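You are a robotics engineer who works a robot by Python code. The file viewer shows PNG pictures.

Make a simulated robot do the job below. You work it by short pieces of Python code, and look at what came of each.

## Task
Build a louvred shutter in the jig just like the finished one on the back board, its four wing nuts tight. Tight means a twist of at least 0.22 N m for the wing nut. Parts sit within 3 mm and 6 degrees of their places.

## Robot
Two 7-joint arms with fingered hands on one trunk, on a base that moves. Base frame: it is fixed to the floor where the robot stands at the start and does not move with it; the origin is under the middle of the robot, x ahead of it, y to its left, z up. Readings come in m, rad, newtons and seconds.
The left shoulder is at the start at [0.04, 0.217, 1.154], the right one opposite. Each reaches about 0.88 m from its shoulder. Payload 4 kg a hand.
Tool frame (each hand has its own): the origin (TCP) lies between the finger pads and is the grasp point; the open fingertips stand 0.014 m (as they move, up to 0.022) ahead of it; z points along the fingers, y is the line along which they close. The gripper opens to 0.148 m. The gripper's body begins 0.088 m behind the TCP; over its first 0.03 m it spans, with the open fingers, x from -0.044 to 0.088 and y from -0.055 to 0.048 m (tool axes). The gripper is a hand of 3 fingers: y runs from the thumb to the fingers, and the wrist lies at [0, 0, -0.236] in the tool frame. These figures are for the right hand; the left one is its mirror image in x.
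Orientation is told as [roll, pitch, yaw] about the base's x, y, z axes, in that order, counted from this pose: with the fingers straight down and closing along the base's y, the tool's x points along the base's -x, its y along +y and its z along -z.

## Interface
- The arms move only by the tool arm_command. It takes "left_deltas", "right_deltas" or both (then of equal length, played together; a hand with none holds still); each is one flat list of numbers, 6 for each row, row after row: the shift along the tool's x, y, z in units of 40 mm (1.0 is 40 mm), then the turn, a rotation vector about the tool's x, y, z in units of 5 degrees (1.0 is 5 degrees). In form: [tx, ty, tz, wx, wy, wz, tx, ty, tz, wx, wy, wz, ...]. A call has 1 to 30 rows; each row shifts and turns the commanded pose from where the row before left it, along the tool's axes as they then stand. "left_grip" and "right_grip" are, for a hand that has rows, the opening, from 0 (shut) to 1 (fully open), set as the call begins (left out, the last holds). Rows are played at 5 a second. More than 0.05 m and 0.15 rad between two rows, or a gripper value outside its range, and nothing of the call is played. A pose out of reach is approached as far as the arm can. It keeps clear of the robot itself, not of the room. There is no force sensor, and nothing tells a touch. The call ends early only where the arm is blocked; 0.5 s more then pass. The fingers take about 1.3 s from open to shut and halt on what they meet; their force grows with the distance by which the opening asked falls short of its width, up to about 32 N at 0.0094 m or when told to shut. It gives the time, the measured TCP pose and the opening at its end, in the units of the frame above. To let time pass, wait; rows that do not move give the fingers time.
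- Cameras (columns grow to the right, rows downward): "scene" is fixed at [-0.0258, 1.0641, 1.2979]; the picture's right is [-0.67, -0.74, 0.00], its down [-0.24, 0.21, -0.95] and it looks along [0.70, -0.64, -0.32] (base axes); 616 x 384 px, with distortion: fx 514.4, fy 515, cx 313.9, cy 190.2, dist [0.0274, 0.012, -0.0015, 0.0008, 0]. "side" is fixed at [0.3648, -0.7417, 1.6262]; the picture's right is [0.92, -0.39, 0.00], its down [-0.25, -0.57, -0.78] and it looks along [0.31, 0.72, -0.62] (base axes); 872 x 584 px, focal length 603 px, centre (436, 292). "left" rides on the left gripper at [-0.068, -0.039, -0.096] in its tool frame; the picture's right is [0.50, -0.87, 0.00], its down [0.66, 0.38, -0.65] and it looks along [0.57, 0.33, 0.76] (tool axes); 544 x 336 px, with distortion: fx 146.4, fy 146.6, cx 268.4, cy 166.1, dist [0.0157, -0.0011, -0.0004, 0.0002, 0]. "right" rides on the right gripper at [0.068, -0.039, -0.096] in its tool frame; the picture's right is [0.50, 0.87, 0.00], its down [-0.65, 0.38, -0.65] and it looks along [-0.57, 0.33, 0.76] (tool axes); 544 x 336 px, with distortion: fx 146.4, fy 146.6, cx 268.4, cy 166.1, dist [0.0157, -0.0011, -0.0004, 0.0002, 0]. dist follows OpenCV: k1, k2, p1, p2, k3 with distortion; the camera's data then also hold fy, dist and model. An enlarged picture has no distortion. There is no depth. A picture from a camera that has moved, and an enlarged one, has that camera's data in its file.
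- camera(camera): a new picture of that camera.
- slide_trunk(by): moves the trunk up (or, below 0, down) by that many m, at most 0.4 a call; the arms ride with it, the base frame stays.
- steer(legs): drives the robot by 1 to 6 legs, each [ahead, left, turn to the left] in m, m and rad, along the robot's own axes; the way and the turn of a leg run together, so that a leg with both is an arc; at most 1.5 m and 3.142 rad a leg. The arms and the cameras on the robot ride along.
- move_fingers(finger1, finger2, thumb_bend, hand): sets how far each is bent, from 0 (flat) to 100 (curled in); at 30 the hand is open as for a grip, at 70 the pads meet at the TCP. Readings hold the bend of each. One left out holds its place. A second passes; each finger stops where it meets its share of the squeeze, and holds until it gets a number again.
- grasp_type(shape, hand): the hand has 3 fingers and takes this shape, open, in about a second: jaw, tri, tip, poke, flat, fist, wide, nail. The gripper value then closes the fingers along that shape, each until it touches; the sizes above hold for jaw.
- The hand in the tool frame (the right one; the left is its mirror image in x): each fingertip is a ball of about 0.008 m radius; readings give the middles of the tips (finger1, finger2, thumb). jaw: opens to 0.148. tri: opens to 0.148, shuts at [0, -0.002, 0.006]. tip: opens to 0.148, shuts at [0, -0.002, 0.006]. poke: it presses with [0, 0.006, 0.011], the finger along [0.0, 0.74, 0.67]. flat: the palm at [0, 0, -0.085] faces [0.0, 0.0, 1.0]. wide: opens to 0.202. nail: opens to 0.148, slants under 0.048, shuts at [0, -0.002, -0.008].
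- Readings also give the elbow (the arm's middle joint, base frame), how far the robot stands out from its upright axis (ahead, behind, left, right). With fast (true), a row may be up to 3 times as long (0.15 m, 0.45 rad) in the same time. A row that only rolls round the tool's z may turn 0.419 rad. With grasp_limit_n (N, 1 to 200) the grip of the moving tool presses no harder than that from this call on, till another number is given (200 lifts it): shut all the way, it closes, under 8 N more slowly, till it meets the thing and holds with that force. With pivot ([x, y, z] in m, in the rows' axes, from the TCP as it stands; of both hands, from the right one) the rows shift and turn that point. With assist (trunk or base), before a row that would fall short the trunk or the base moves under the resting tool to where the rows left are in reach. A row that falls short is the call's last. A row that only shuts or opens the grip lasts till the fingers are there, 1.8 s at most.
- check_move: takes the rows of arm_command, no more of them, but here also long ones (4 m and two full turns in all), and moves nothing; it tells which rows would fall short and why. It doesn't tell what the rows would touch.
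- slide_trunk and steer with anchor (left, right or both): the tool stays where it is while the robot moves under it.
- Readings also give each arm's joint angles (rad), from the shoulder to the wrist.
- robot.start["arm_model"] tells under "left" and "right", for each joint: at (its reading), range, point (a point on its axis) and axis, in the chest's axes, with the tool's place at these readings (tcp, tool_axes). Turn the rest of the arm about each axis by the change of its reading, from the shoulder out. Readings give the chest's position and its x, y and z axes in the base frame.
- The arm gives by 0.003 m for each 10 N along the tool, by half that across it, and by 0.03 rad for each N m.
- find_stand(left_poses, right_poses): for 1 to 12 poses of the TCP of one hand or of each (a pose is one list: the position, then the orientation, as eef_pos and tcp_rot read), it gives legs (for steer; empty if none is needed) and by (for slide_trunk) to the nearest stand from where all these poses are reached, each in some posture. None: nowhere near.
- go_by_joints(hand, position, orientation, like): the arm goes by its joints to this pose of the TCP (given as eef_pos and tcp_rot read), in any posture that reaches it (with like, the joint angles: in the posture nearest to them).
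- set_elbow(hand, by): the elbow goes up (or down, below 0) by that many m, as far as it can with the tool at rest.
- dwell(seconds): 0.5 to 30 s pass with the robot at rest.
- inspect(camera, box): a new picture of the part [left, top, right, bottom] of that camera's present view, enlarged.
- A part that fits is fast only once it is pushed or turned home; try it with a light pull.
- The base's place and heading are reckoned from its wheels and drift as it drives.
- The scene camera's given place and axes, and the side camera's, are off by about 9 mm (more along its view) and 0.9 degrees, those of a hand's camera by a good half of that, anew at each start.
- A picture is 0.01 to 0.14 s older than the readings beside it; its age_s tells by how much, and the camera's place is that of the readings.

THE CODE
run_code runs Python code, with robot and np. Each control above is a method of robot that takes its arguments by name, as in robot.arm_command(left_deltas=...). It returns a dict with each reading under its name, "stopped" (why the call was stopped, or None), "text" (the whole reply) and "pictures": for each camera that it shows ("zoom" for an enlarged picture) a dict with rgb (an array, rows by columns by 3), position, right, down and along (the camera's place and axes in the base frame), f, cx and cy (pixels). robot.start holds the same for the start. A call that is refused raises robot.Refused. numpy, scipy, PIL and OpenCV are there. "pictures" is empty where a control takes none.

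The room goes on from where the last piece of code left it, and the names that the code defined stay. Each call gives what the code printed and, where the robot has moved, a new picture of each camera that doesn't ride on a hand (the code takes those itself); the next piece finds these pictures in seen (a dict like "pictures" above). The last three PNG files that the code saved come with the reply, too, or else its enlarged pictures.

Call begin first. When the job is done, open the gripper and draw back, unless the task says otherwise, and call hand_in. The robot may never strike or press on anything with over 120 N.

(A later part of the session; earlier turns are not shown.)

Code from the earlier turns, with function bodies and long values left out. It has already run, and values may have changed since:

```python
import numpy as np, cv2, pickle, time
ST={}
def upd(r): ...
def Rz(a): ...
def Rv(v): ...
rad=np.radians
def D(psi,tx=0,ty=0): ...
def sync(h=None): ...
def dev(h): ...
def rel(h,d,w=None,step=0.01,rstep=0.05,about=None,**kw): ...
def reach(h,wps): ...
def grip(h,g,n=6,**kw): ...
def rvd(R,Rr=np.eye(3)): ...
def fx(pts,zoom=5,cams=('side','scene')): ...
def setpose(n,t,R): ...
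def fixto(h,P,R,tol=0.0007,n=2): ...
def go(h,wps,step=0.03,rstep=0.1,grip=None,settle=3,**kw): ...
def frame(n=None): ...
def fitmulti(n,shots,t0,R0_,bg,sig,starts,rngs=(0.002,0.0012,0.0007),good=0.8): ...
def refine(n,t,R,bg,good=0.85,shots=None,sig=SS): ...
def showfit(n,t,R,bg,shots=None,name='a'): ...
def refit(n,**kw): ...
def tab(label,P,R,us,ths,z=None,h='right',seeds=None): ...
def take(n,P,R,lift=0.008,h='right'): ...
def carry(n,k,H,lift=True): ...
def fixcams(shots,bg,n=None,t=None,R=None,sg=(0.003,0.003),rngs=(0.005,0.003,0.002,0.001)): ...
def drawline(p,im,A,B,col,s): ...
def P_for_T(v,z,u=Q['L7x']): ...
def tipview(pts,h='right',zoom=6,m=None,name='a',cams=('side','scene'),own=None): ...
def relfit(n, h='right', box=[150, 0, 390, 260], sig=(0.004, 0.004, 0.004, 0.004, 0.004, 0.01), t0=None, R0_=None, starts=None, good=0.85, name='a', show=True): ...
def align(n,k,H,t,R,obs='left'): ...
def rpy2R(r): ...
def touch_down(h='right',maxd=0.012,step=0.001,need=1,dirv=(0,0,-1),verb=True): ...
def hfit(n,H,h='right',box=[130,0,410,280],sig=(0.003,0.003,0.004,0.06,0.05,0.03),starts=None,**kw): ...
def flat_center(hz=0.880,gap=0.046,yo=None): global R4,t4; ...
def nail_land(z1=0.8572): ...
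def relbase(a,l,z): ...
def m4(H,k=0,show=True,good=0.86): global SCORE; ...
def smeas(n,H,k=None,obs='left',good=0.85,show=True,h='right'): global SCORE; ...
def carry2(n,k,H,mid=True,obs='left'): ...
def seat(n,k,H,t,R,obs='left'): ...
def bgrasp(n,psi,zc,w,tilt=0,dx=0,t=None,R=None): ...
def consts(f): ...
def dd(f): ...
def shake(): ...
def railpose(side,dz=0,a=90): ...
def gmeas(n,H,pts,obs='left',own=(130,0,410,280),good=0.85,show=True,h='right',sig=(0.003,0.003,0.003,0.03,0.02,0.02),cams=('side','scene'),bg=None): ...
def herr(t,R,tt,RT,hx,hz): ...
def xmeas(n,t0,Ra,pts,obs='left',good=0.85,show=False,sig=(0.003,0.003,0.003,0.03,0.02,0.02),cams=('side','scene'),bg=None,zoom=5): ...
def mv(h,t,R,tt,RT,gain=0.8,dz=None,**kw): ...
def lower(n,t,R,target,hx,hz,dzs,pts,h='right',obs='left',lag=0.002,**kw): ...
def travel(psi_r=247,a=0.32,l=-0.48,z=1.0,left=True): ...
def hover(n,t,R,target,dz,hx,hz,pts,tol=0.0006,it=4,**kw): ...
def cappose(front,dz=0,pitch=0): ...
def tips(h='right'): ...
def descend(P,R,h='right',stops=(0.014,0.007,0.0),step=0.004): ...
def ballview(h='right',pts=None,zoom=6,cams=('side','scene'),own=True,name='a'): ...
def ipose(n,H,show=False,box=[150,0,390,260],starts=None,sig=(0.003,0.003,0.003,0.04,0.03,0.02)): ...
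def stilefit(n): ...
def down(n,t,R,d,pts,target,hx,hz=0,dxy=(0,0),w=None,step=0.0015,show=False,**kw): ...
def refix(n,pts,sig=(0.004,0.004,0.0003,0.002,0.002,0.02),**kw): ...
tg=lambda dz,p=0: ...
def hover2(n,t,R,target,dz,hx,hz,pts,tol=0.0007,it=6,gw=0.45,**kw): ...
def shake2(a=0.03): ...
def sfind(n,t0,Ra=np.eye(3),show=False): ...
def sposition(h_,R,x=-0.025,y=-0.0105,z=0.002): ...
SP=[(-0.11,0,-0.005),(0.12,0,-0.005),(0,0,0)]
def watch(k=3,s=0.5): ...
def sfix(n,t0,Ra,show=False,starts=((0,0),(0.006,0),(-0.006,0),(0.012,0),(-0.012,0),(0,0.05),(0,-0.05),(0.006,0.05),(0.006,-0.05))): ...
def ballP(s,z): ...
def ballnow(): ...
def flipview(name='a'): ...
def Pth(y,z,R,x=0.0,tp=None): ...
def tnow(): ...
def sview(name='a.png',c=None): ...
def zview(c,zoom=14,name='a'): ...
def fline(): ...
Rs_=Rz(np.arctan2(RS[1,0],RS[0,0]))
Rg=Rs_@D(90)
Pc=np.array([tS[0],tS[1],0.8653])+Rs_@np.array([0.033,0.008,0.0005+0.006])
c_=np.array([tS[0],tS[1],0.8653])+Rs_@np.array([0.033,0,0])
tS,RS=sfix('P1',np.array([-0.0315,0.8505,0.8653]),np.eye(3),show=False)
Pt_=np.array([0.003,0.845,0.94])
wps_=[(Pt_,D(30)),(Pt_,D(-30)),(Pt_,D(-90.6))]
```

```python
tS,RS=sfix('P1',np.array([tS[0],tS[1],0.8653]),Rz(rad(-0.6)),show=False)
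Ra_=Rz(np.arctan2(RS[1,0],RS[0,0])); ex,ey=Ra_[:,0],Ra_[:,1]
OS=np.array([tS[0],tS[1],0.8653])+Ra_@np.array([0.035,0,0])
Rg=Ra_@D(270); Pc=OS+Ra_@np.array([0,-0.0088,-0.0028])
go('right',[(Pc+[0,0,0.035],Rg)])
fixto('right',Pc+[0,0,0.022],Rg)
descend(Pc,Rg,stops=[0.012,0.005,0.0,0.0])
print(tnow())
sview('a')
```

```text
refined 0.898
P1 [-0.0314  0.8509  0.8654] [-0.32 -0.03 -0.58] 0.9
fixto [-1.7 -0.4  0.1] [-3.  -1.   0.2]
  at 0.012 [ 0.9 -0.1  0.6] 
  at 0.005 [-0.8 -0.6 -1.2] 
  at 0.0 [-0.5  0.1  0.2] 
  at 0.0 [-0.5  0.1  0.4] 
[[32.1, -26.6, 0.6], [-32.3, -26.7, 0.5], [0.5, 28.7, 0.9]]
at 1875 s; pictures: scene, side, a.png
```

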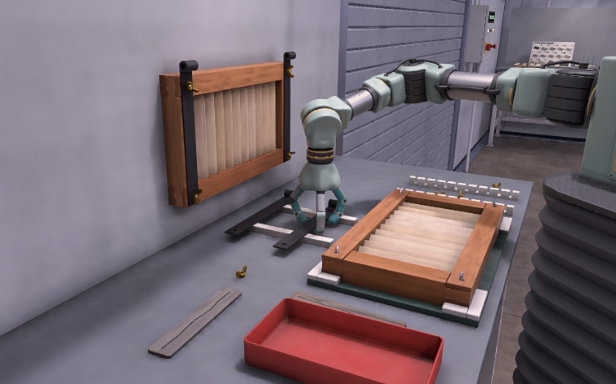

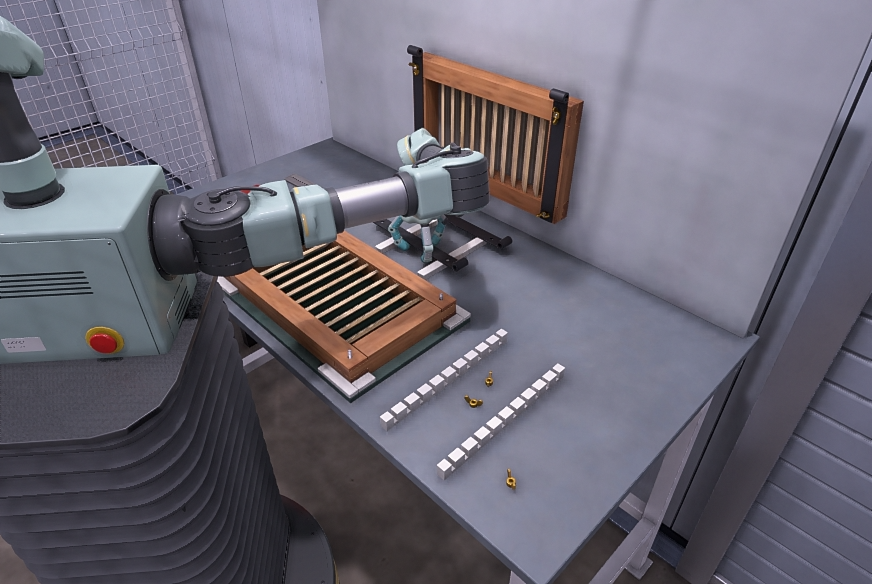

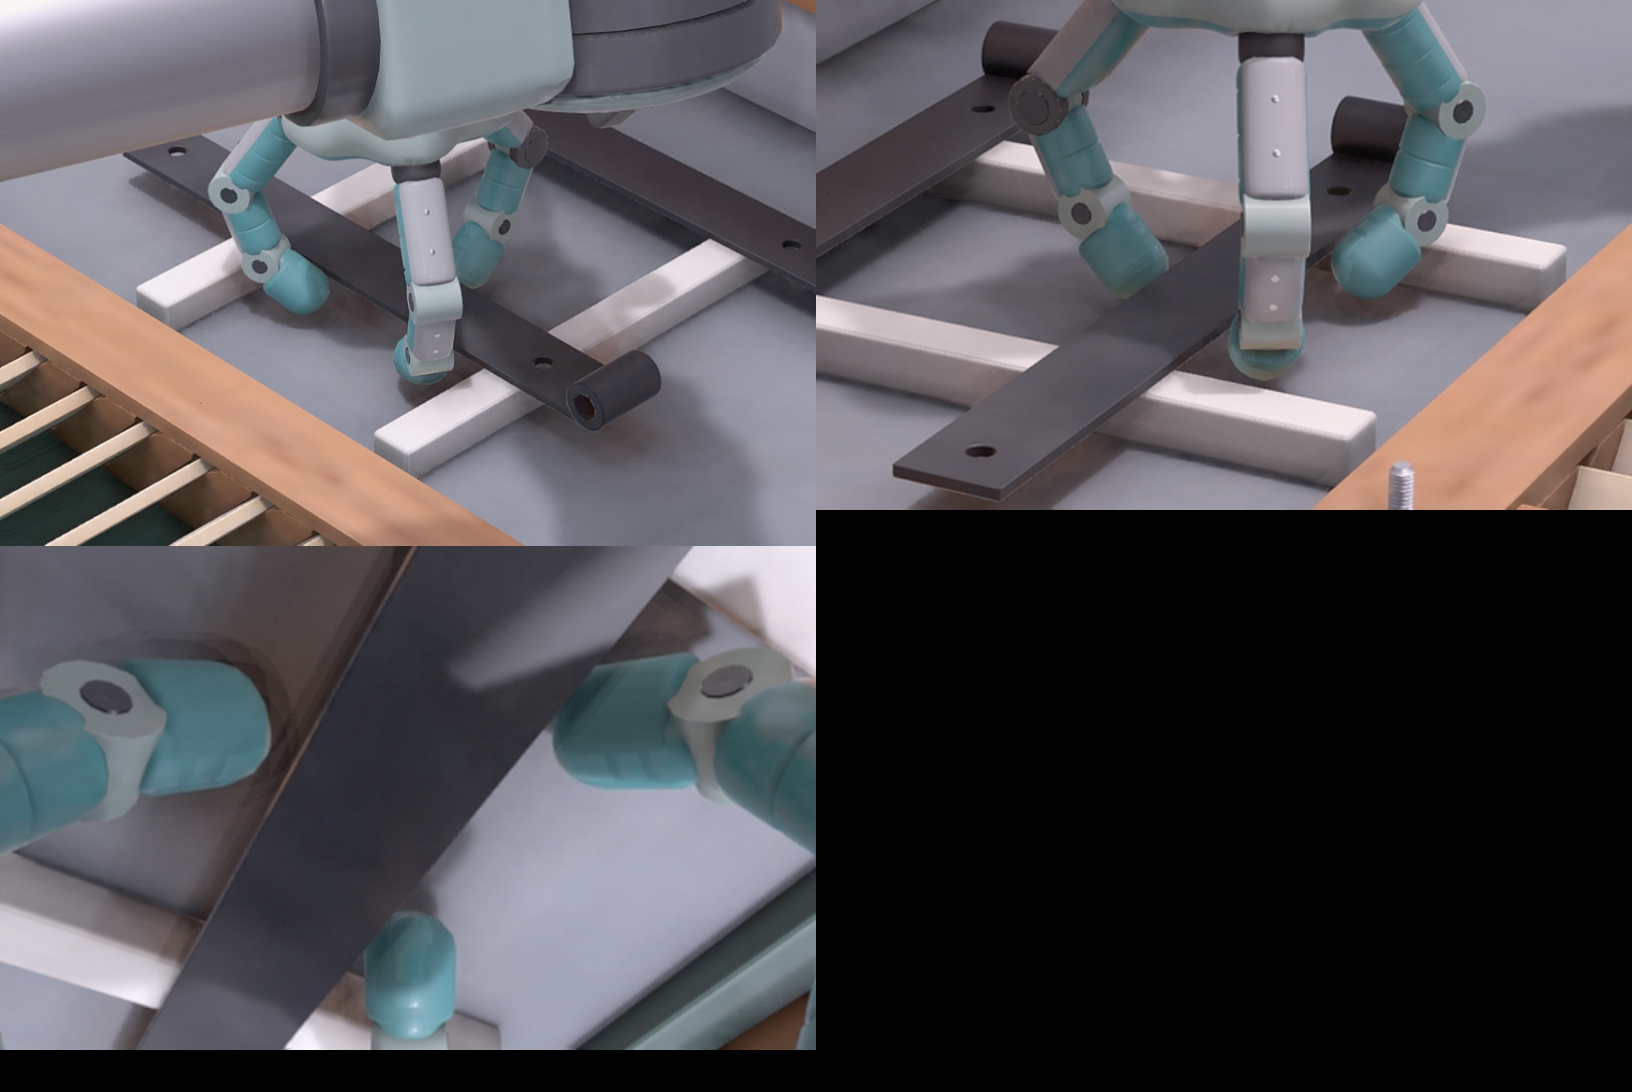

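```python
grip('right',0.0,8,grasp_limit_n=5)
print(tnow())
watch(2,0.5)
zview(OS)
```

```text
grip 0.0254 [[0.0074, 0.0071, -0.006], [-0.008, 0.0068, -0.0061], [-0.0002, -0.0356, -0.0064]] [-1.6 -0.5  3.8] [10.   2.9 -0.5]
[[5.7, -16.5, 5.5], [-9.7, -16.2, 5.6], [-1.9, 26.2, 6.1]]
    [74.0, 74.0, 47.0] [[7.0, 6.8, -7.0], [-7.4, 7.6, -6.8], [-0.2, -35.6, -6.4]]
    [74.0, 74.0, 47.0] [[7.0, 6.8, -7.0], [-7.4, 7.6, -6.8], [-0.2, -35.6, -6.4]]
at 1878 s; pictures: scene, side, a.png
```

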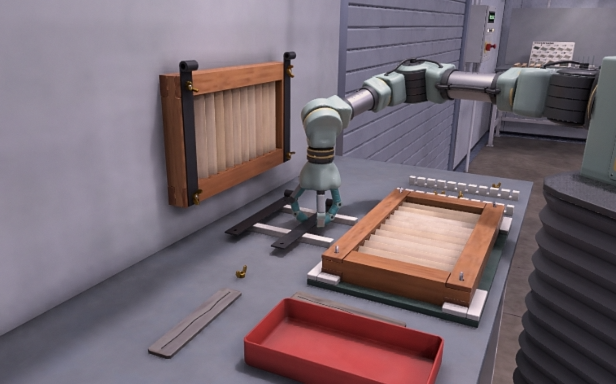

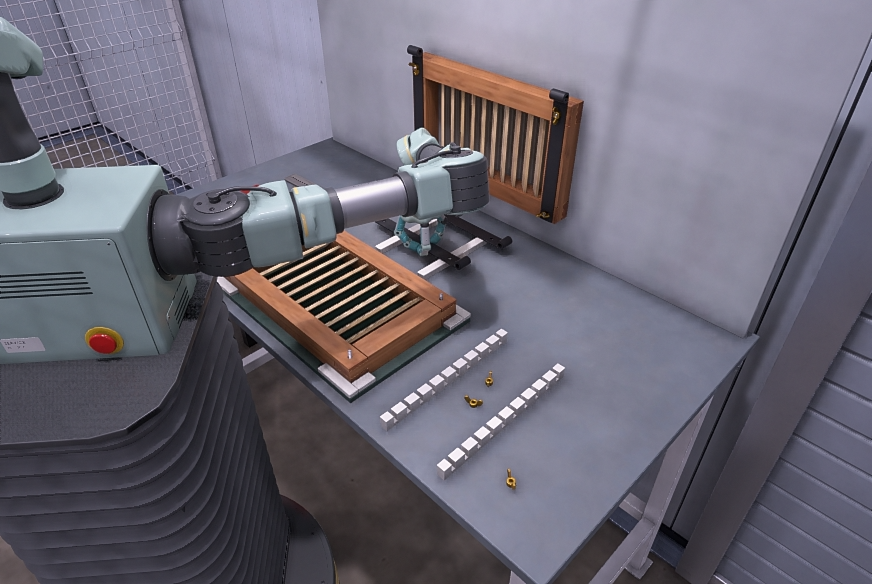

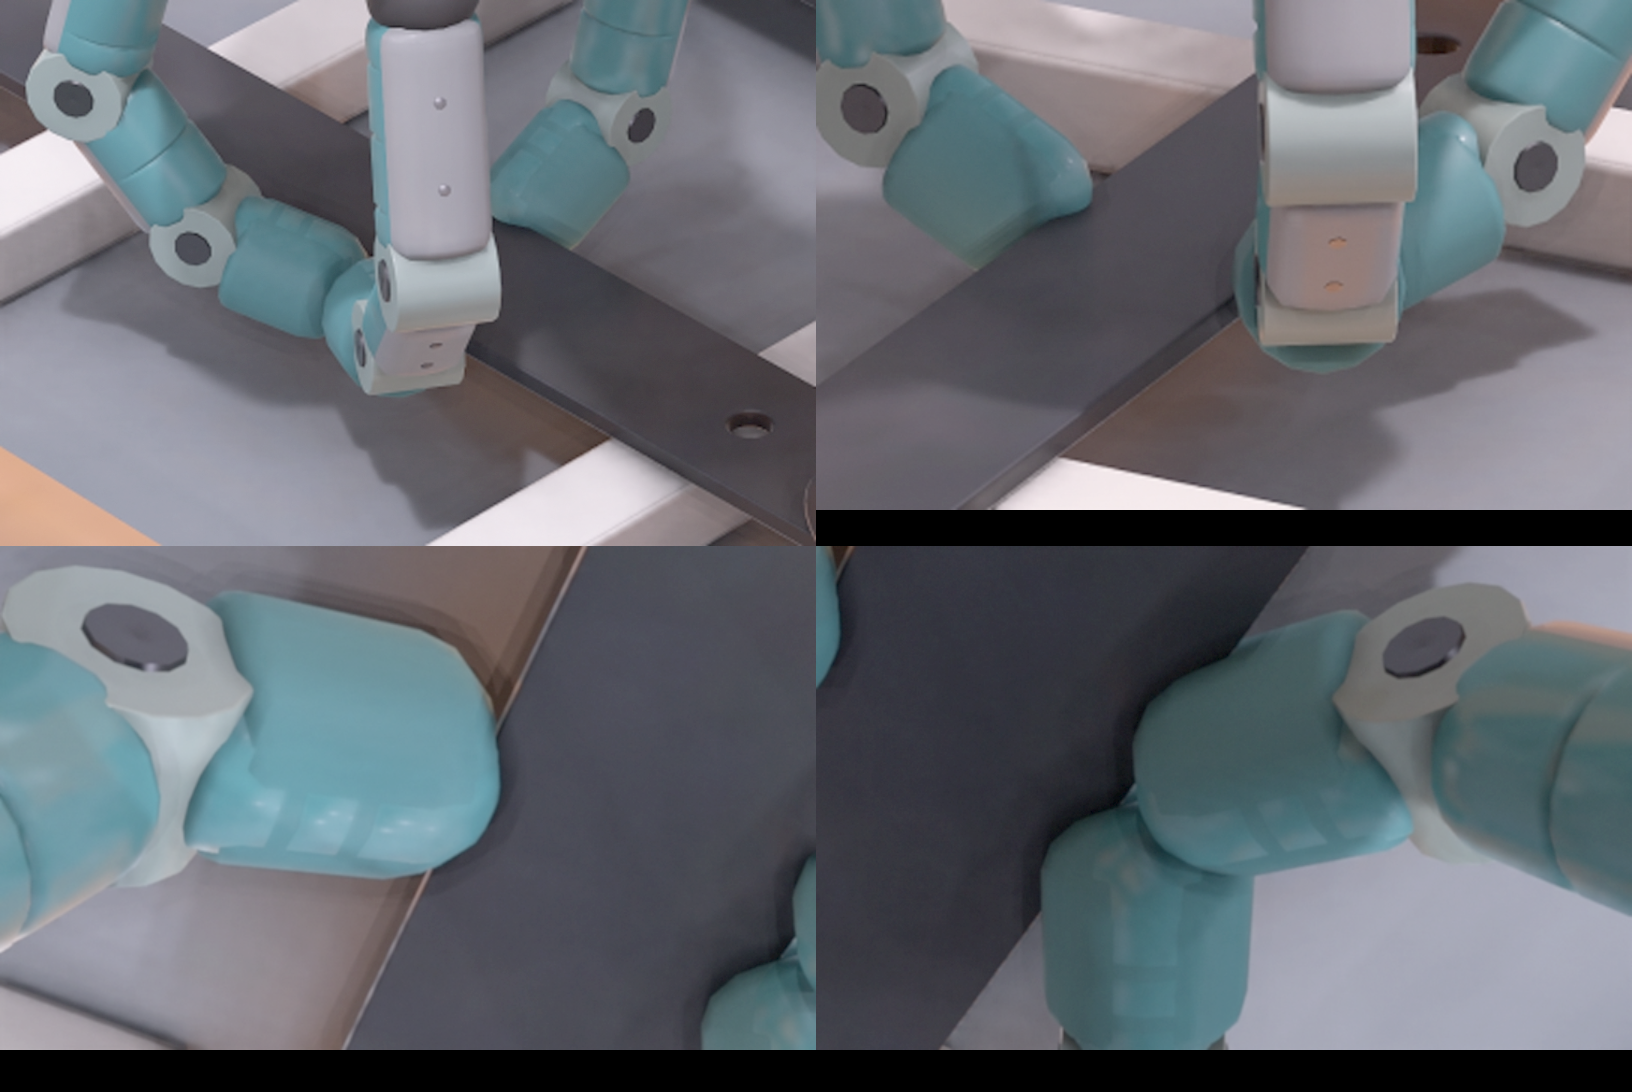

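```python
grip('right',0.060/0.148,6)
rel('right',[0,0,0.03],step=0.006)
tS,RS=sfix('P1',np.array([tS[0],tS[1]+0.003,0.8653]),Rz(rad(-0.6)),show=False)
sview('a')
```

```text
grip 0.0604 [[0.0338, 0.0188, -0.0018], [-0.0325, 0.0191, -0.0015], [-0.0003, -0.0379, -0.0009]] [-0.   0.2  1.8] [ 2.  -0.  -0.5]
  refined 0.847
P1 [-0.0313  0.856   0.8655] [-0.31 -0.06 -0.17] 0.85
at 1882 s; pictures: scene, side, a.png
```

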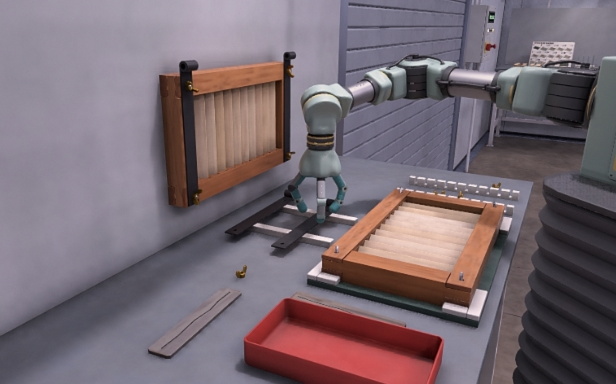

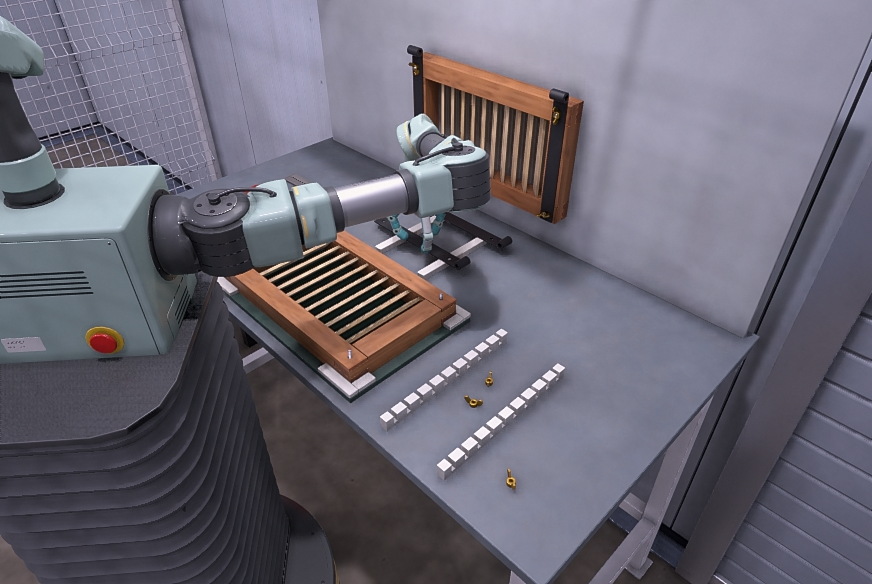

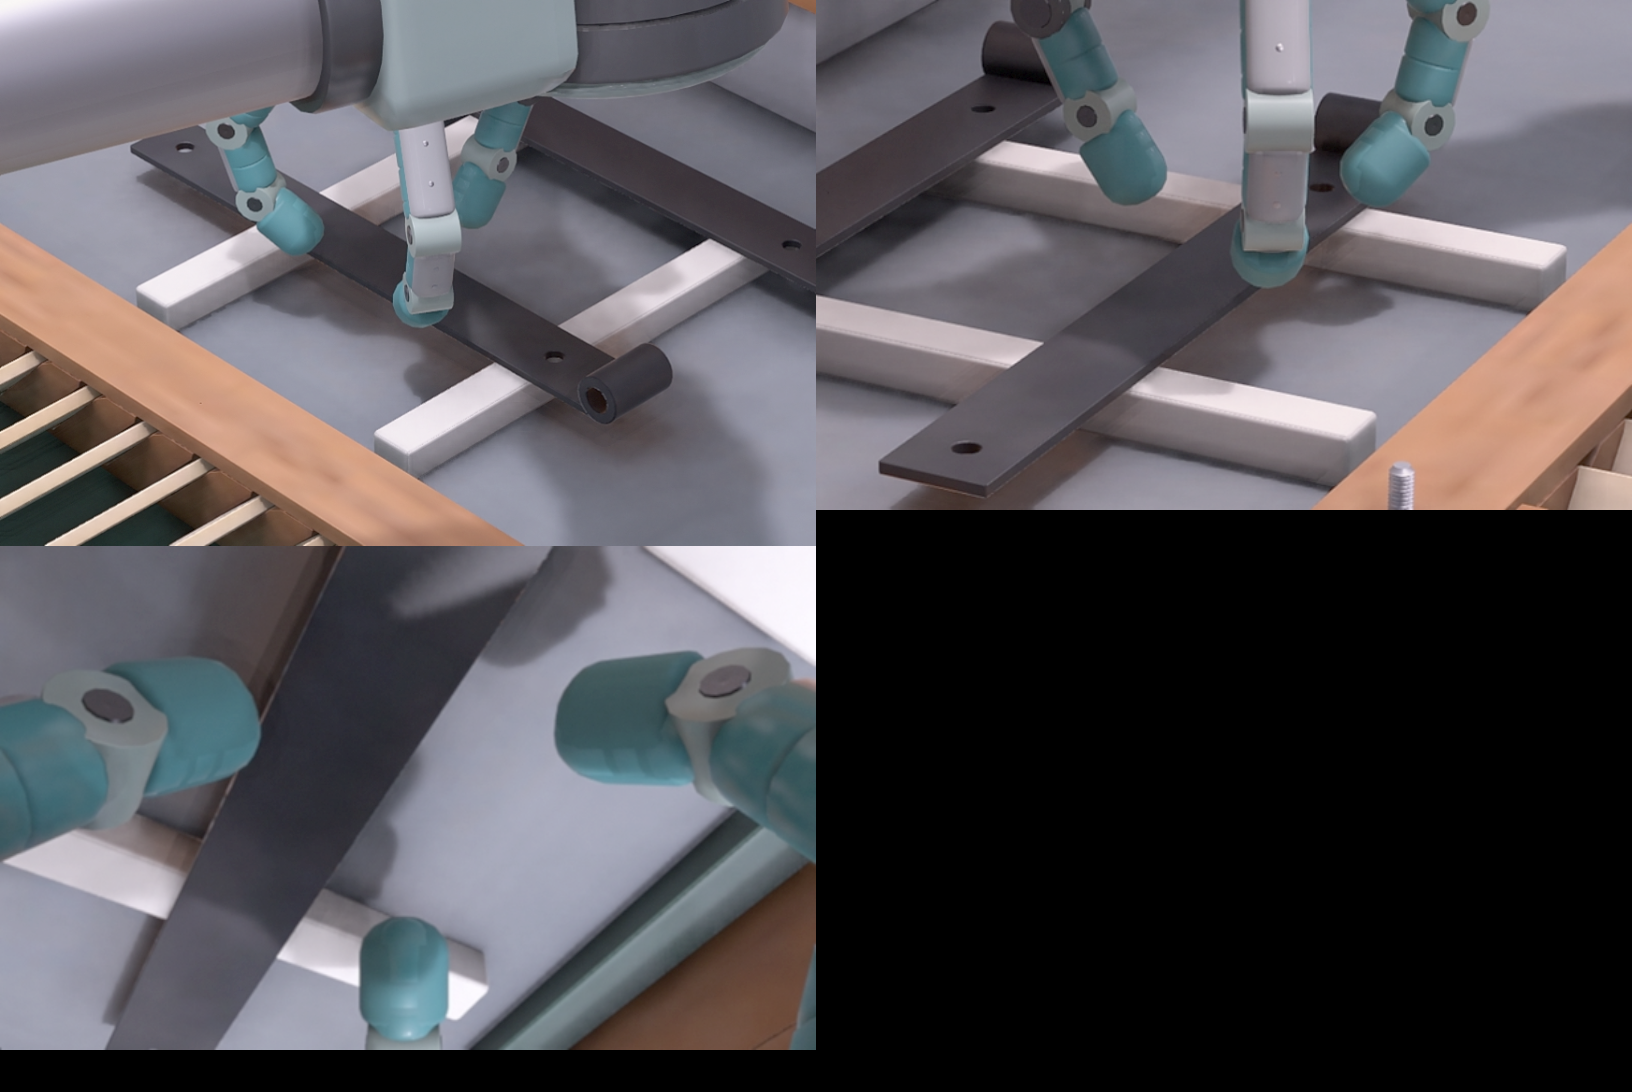

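```python
def sframe(t,R,xc=0.035):
    global Ra_,ex,ey,OS
    Ra_=Rz(np.arctan2(R[1,0],R[0,0])); ex,ey=Ra_[:,0],Ra_[:,1]
    OS=np.array([t[0],t[1],0.8653])+Ra_@np.array([xc,0,0])
def scoop1():
    Rg=Ra_@D(270)
    grip('right',0.0555/0.148,3)
    Pc=OS+Ra_@np.array([0,-0.0092,-0.0095])
    go('right',[(Pc+[0,0,0.035],Rg)])
    fixto('right',Pc+[0,0,0.028],Rg)
    descend(Pc,Rg,stops=[0.018,0.010,0.004,0.0])
    print(tnow())
    rel('right',np.array([0,0,-0.002]),step=0.002,settle=0)
    rel('right',np.array([0,0,-0.003]),step=0.002,settle=3,grip=0.047/0.148,grasp_limit_n=10)
    print(tnow(),dev('right'))
sframe(tS,RS)
scoop1()
sview('a')
```

```text
grip 0.055 [[0.0294, 0.0161, -0.0034], [-0.0297, 0.0171, -0.0038], [-0.0001, -0.0341, -0.0038]] [0.5 0.2 1.9] [ 2.  -0.  -0.5]
fixto [-0.2  0.8  1.2] [ 4.   3.  -0.7]
  at 0.018 [-1.7  0.3  0.9] 
  at 0.01 [ 0.9 -1.4  0. ] 
  at 0.004 [ 0.6  0.7 -0.2] 
  at 0.0 [ 0.9  1.3 -0.1] 
[[32.1, -26.0, -5.2], [-29.4, -26.4, -6.0], [0.7, 27.9, -5.6]]
[[28.2, -23.8, -4.7], [-27.8, -23.4, -5.1], [0.1, 24.9, -5.8]] (array([0.3, 1.6, 3.1]), array([ 2. , -1. ,  0.2]))
at 1892 s; pictures: scene, side, a.png
```

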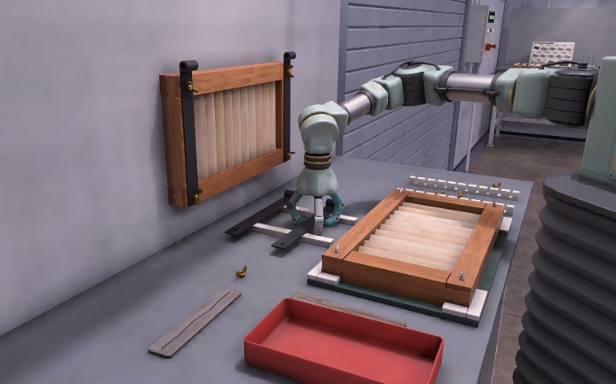

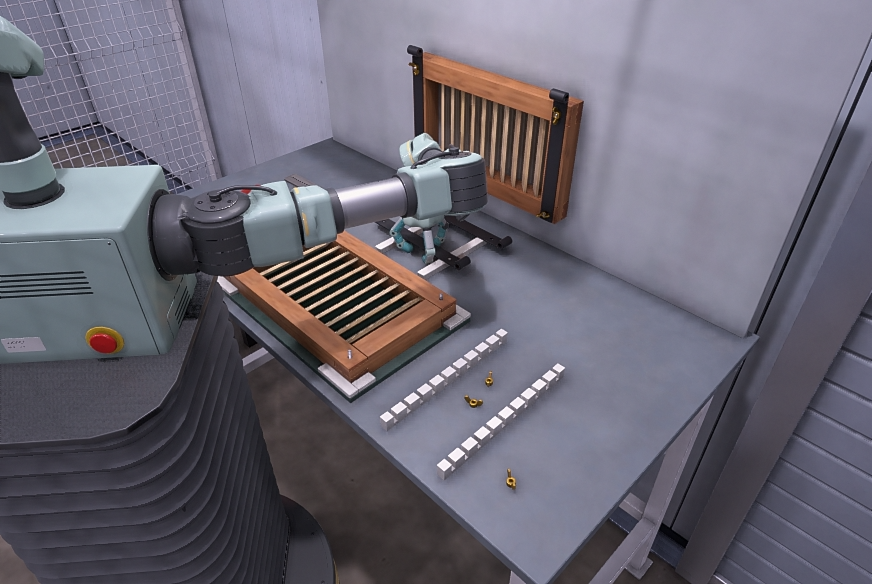

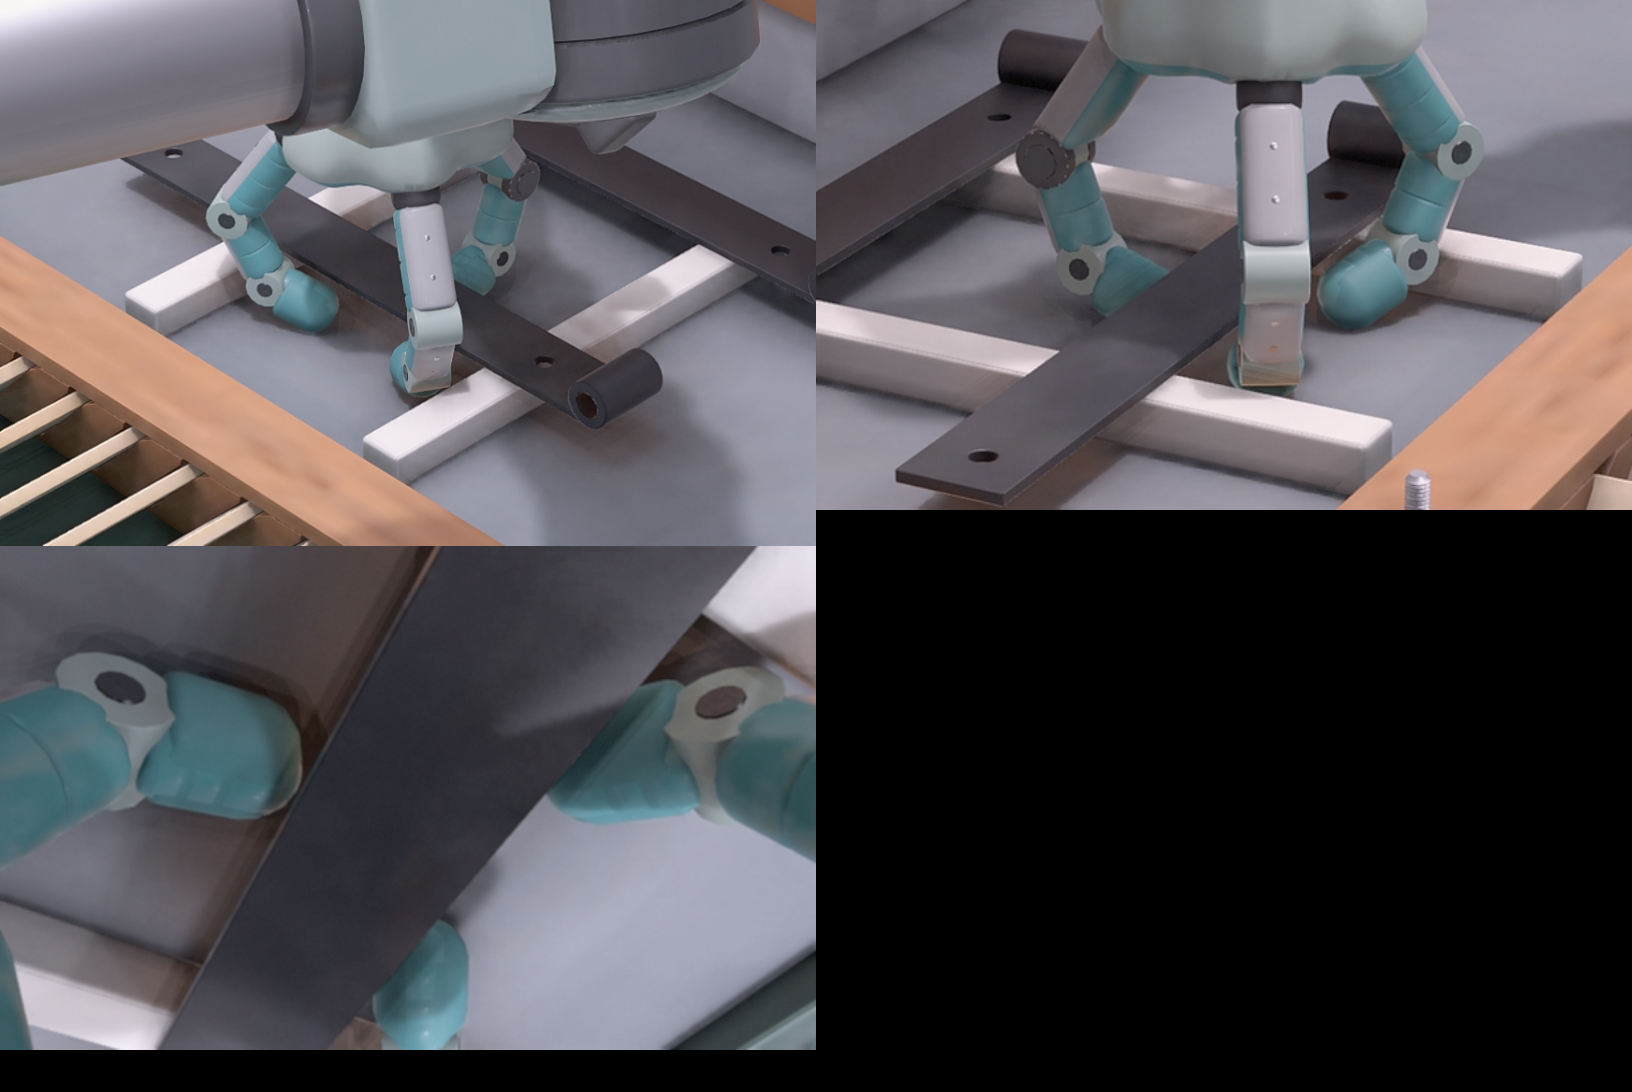

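```python
f0=tips().copy()
for i in range(4):
    rel('right',np.array([0,0,-0.0012])+ey*0.0004,step=0.002,settle=2)
    ch=np.abs(tips()-f0).max(1); print(tnow(),ch,dev('right')[0])
    if (ch>1e-6).sum()>=2: break
```

```text
[[28.0, -24.3, -6.9], [-28.0, -23.9, -7.3], [-0.2, 22.7, -7.8]] [0.     0.     0.0017] [0.1 0.7 2.1]
[[26.8, -25.2, -7.4], [-26.1, -25.3, -5.8], [0.3, 23.1, -8.3]] [0.0012 0.002  0.001 ] [ 0.1 -0.   2.8]
at 1894 s; pictures: scene, side
```

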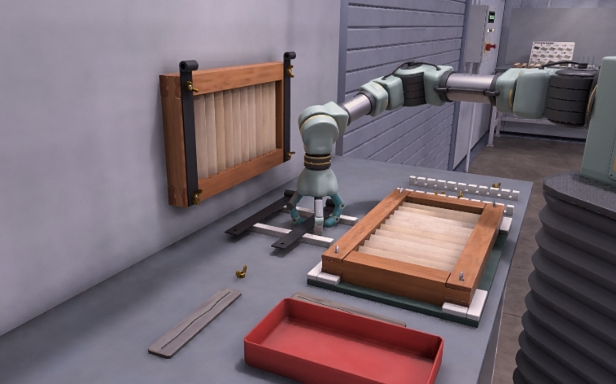

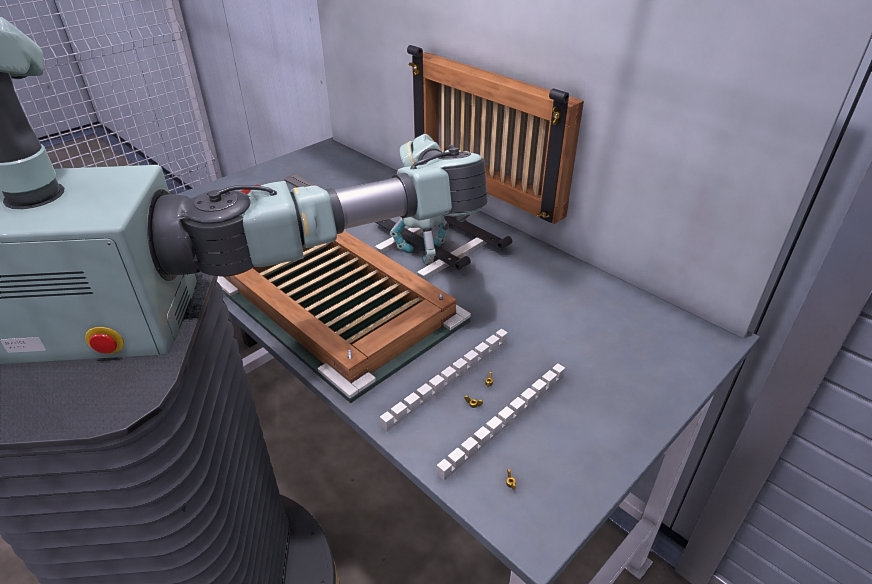

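```python
rel('right',ey*0.0025,step=0.002,settle=0)
rel('right',ey*0.001,step=0.002,settle=4,grip=0.031/0.148)
print(tnow(),dev('right')[0],ST['right_opening'])
sview('a')
```

```text
[[17.5, -15.8, -7.2], [-17.1, -15.9, -8.6], [-0.2, 15.3, -8.2]] [-0.  -0.5  1.2] 0.0269
at 1897 s; pictures: scene, side, a.png
```

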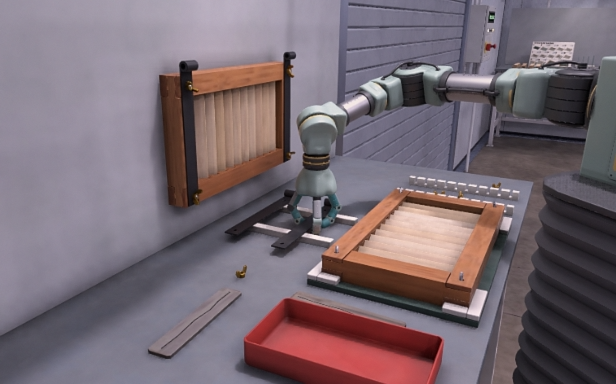

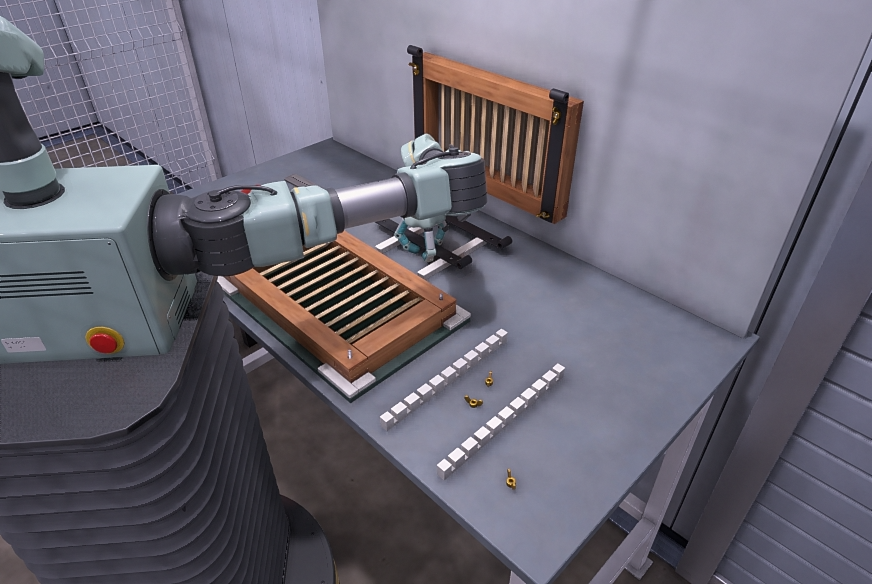

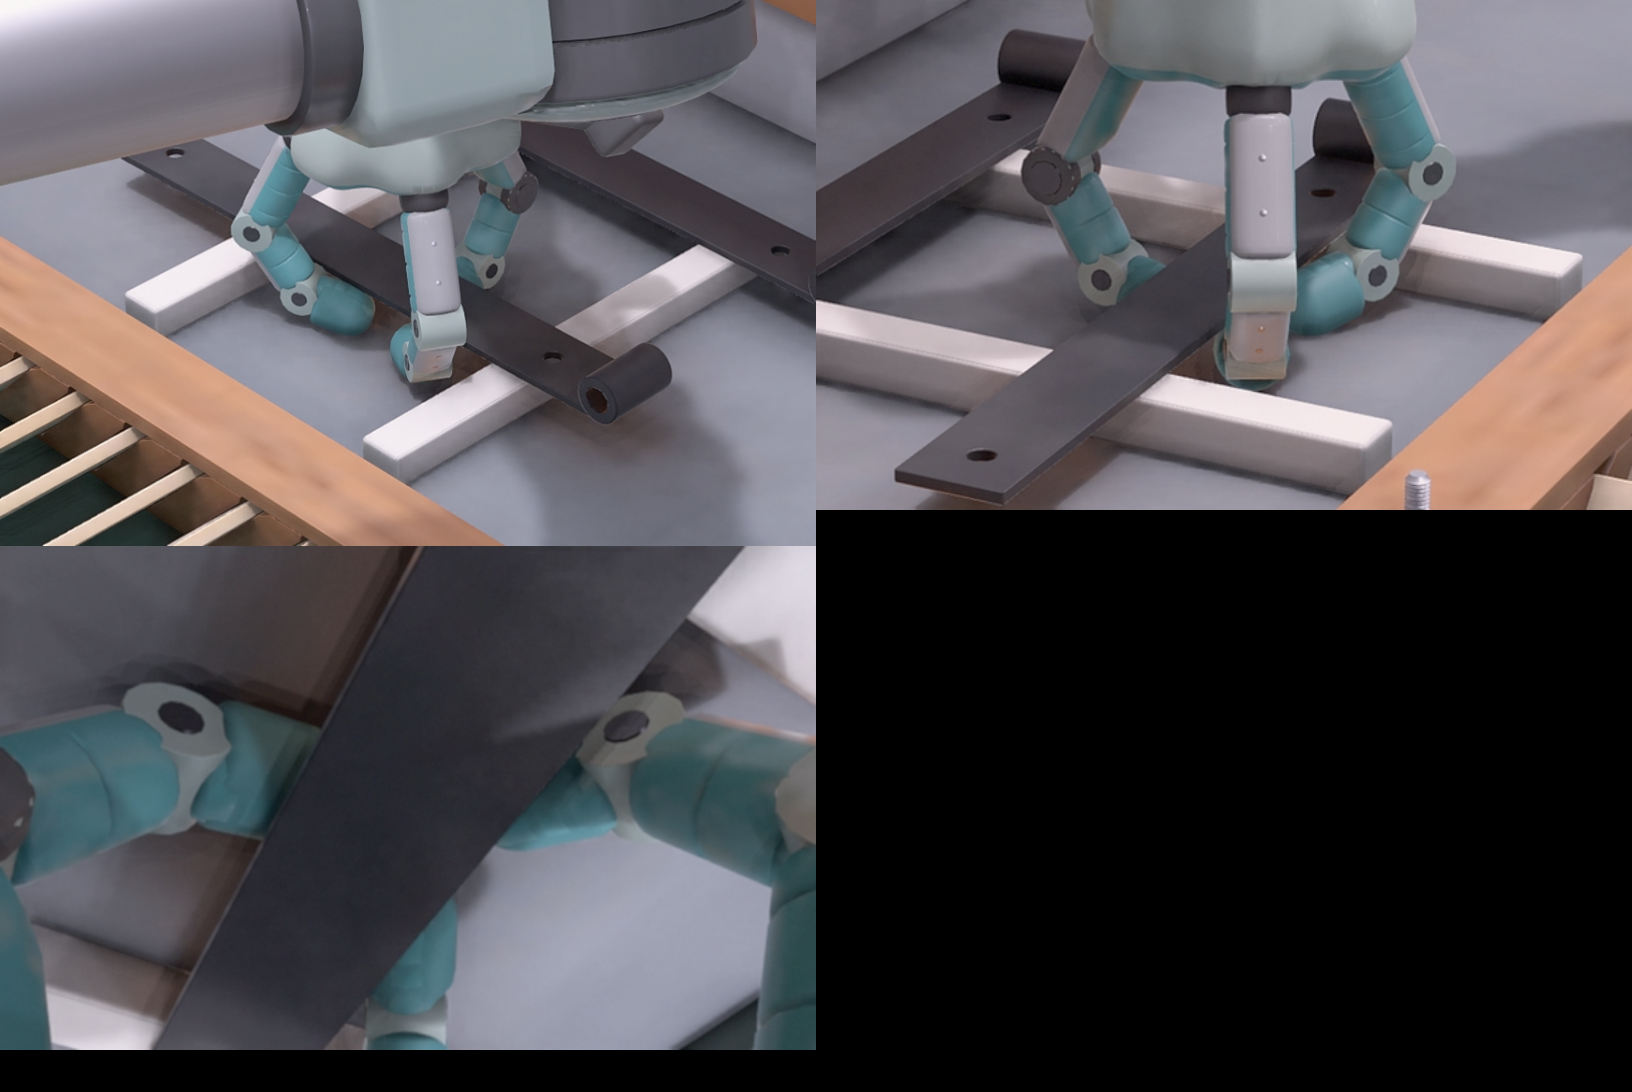

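```python
rel('right',ey*0.002,step=0.002,settle=0)
rel('right',ey*0.0005,step=0.002,settle=4,grip=0.017/0.148)
print(tnow(),dev('right')[0],ST['right_opening'])
rel('right',[0,0,0.008],step=0.002,settle=3)
print(tnow(),dev('right')[0],ST['right_opening'])
sview('a')
tS,RS=sfix('P1',np.array([tS[0],tS[1]+0.002,0.872]),Ra_,show=False)
```

```text
[[12.3, -10.1, -6.9], [-12.8, -10.2, -7.0], [-1.0, 11.0, -7.3]] [-0.5 -0.8  2.3] 0.015
[[13.3, -9.4, -1.8], [-13.4, -11.0, -3.7], [-0.9, 13.6, -3.4]] [-0.1  0.2 -0.8] 0.0161
  refined 0.434
P1 [-0.0316  0.8705  0.8696] [ 3.47 -0.07  0.27] 0.43
at 1901 s; pictures: scene, side, a.png
```

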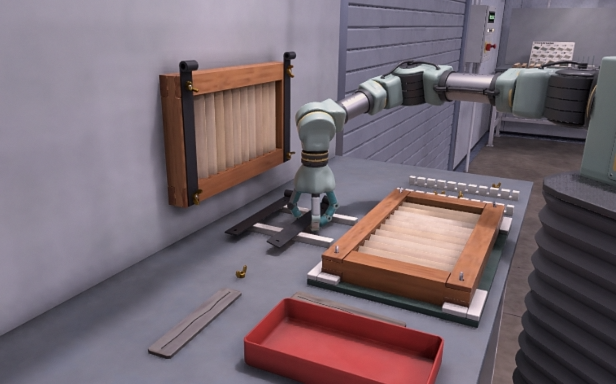

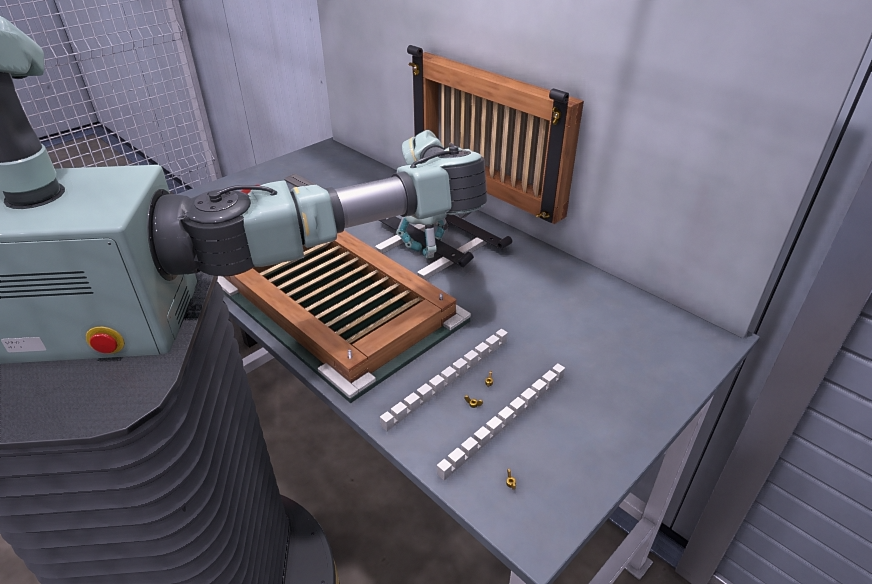

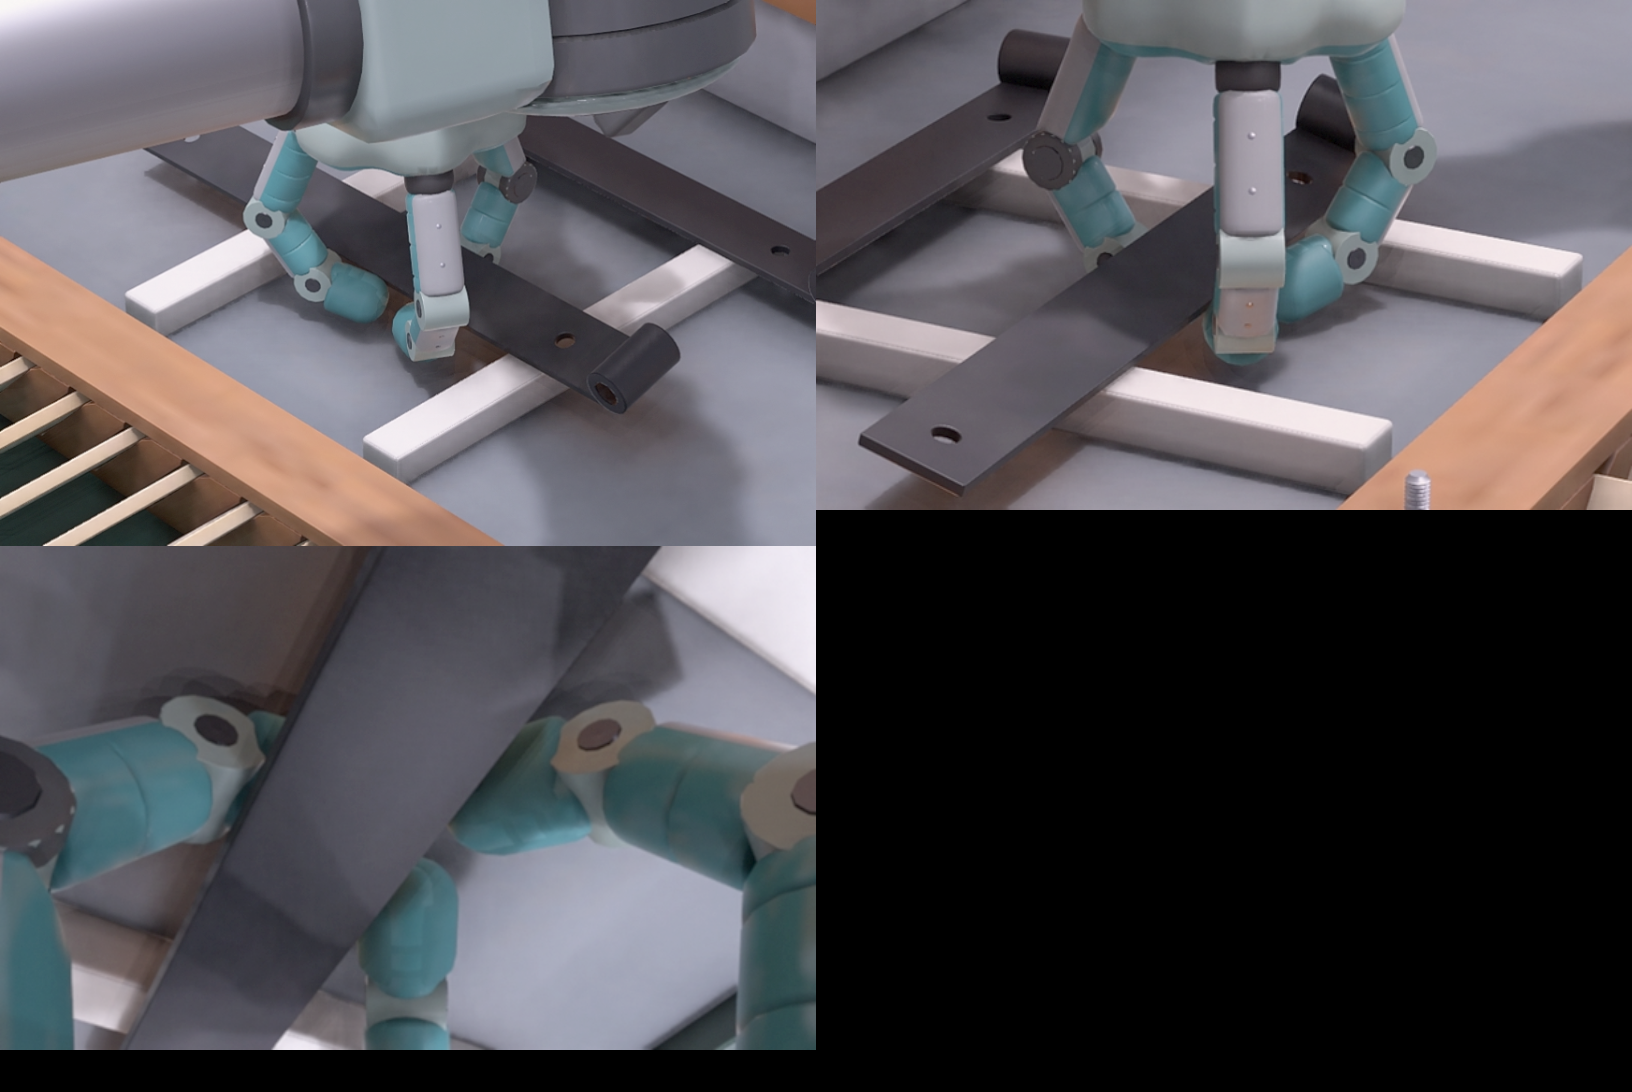

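```python
def sfree(n,t0,Ra,rolls=(0,8,16),pit=(0,),show=True,cams=('side','scene'),own=True):
    bg=frame(n)
    sh=fx([t0+Ra@np.array(p) for p in SP],zoom=5,cams=cams)
    best_=None
    for ro in rolls:
      for pi in pit:
        R1=Ra@Rv([rad(ro),rad(pi),0])
        st=[(0,a,c,0,0,0) for a in (0,0.004,-0.004) for c in (0,0.003,-0.003)]
        r=fitmulti(n,sh,t0,R1,bg,(0.004,0.006,0.004,0.15,0.03,0.03),st,(0.004,0.002,0.001,0.0007),0.88)
        if best_ is None or r[0][0]>best_[0]: best_=r[0]
        if best_[0]>0.88: break
    a=refine(n,best_[1],best_[2],bg,0.8,shots=sh,sig=(0.004,0.004,0.004,0.1,0.03,0.03))
    if show: showfit(n,a[1],a[2],bg,shots=sh)
    print(n,np.round(a[1],4),rvd(a[2]),round(a[0],2))
    return a[1],a[2]
import time as _t
_t0=_t.time()
tS,RS=sfree('P1',np.array([-0.0314,0.864,0.872]),Ra_,rolls=(14,7,20))
print(_t.time()-_t0, np.round((tS-OS)*1000,1), tnow())
```

```text
refined 0.833
P1 [-0.0315  0.8685  0.8695] [13.58 -0.02  0.37] 0.83
11.327781200408936 [-35.1  12.6   4.2] [[13.3, -9.4, -1.8], [-13.4, -11.0, -3.7], [-0.9, 13.6, -3.4]]
at 1901 s; pictures: a.png
```

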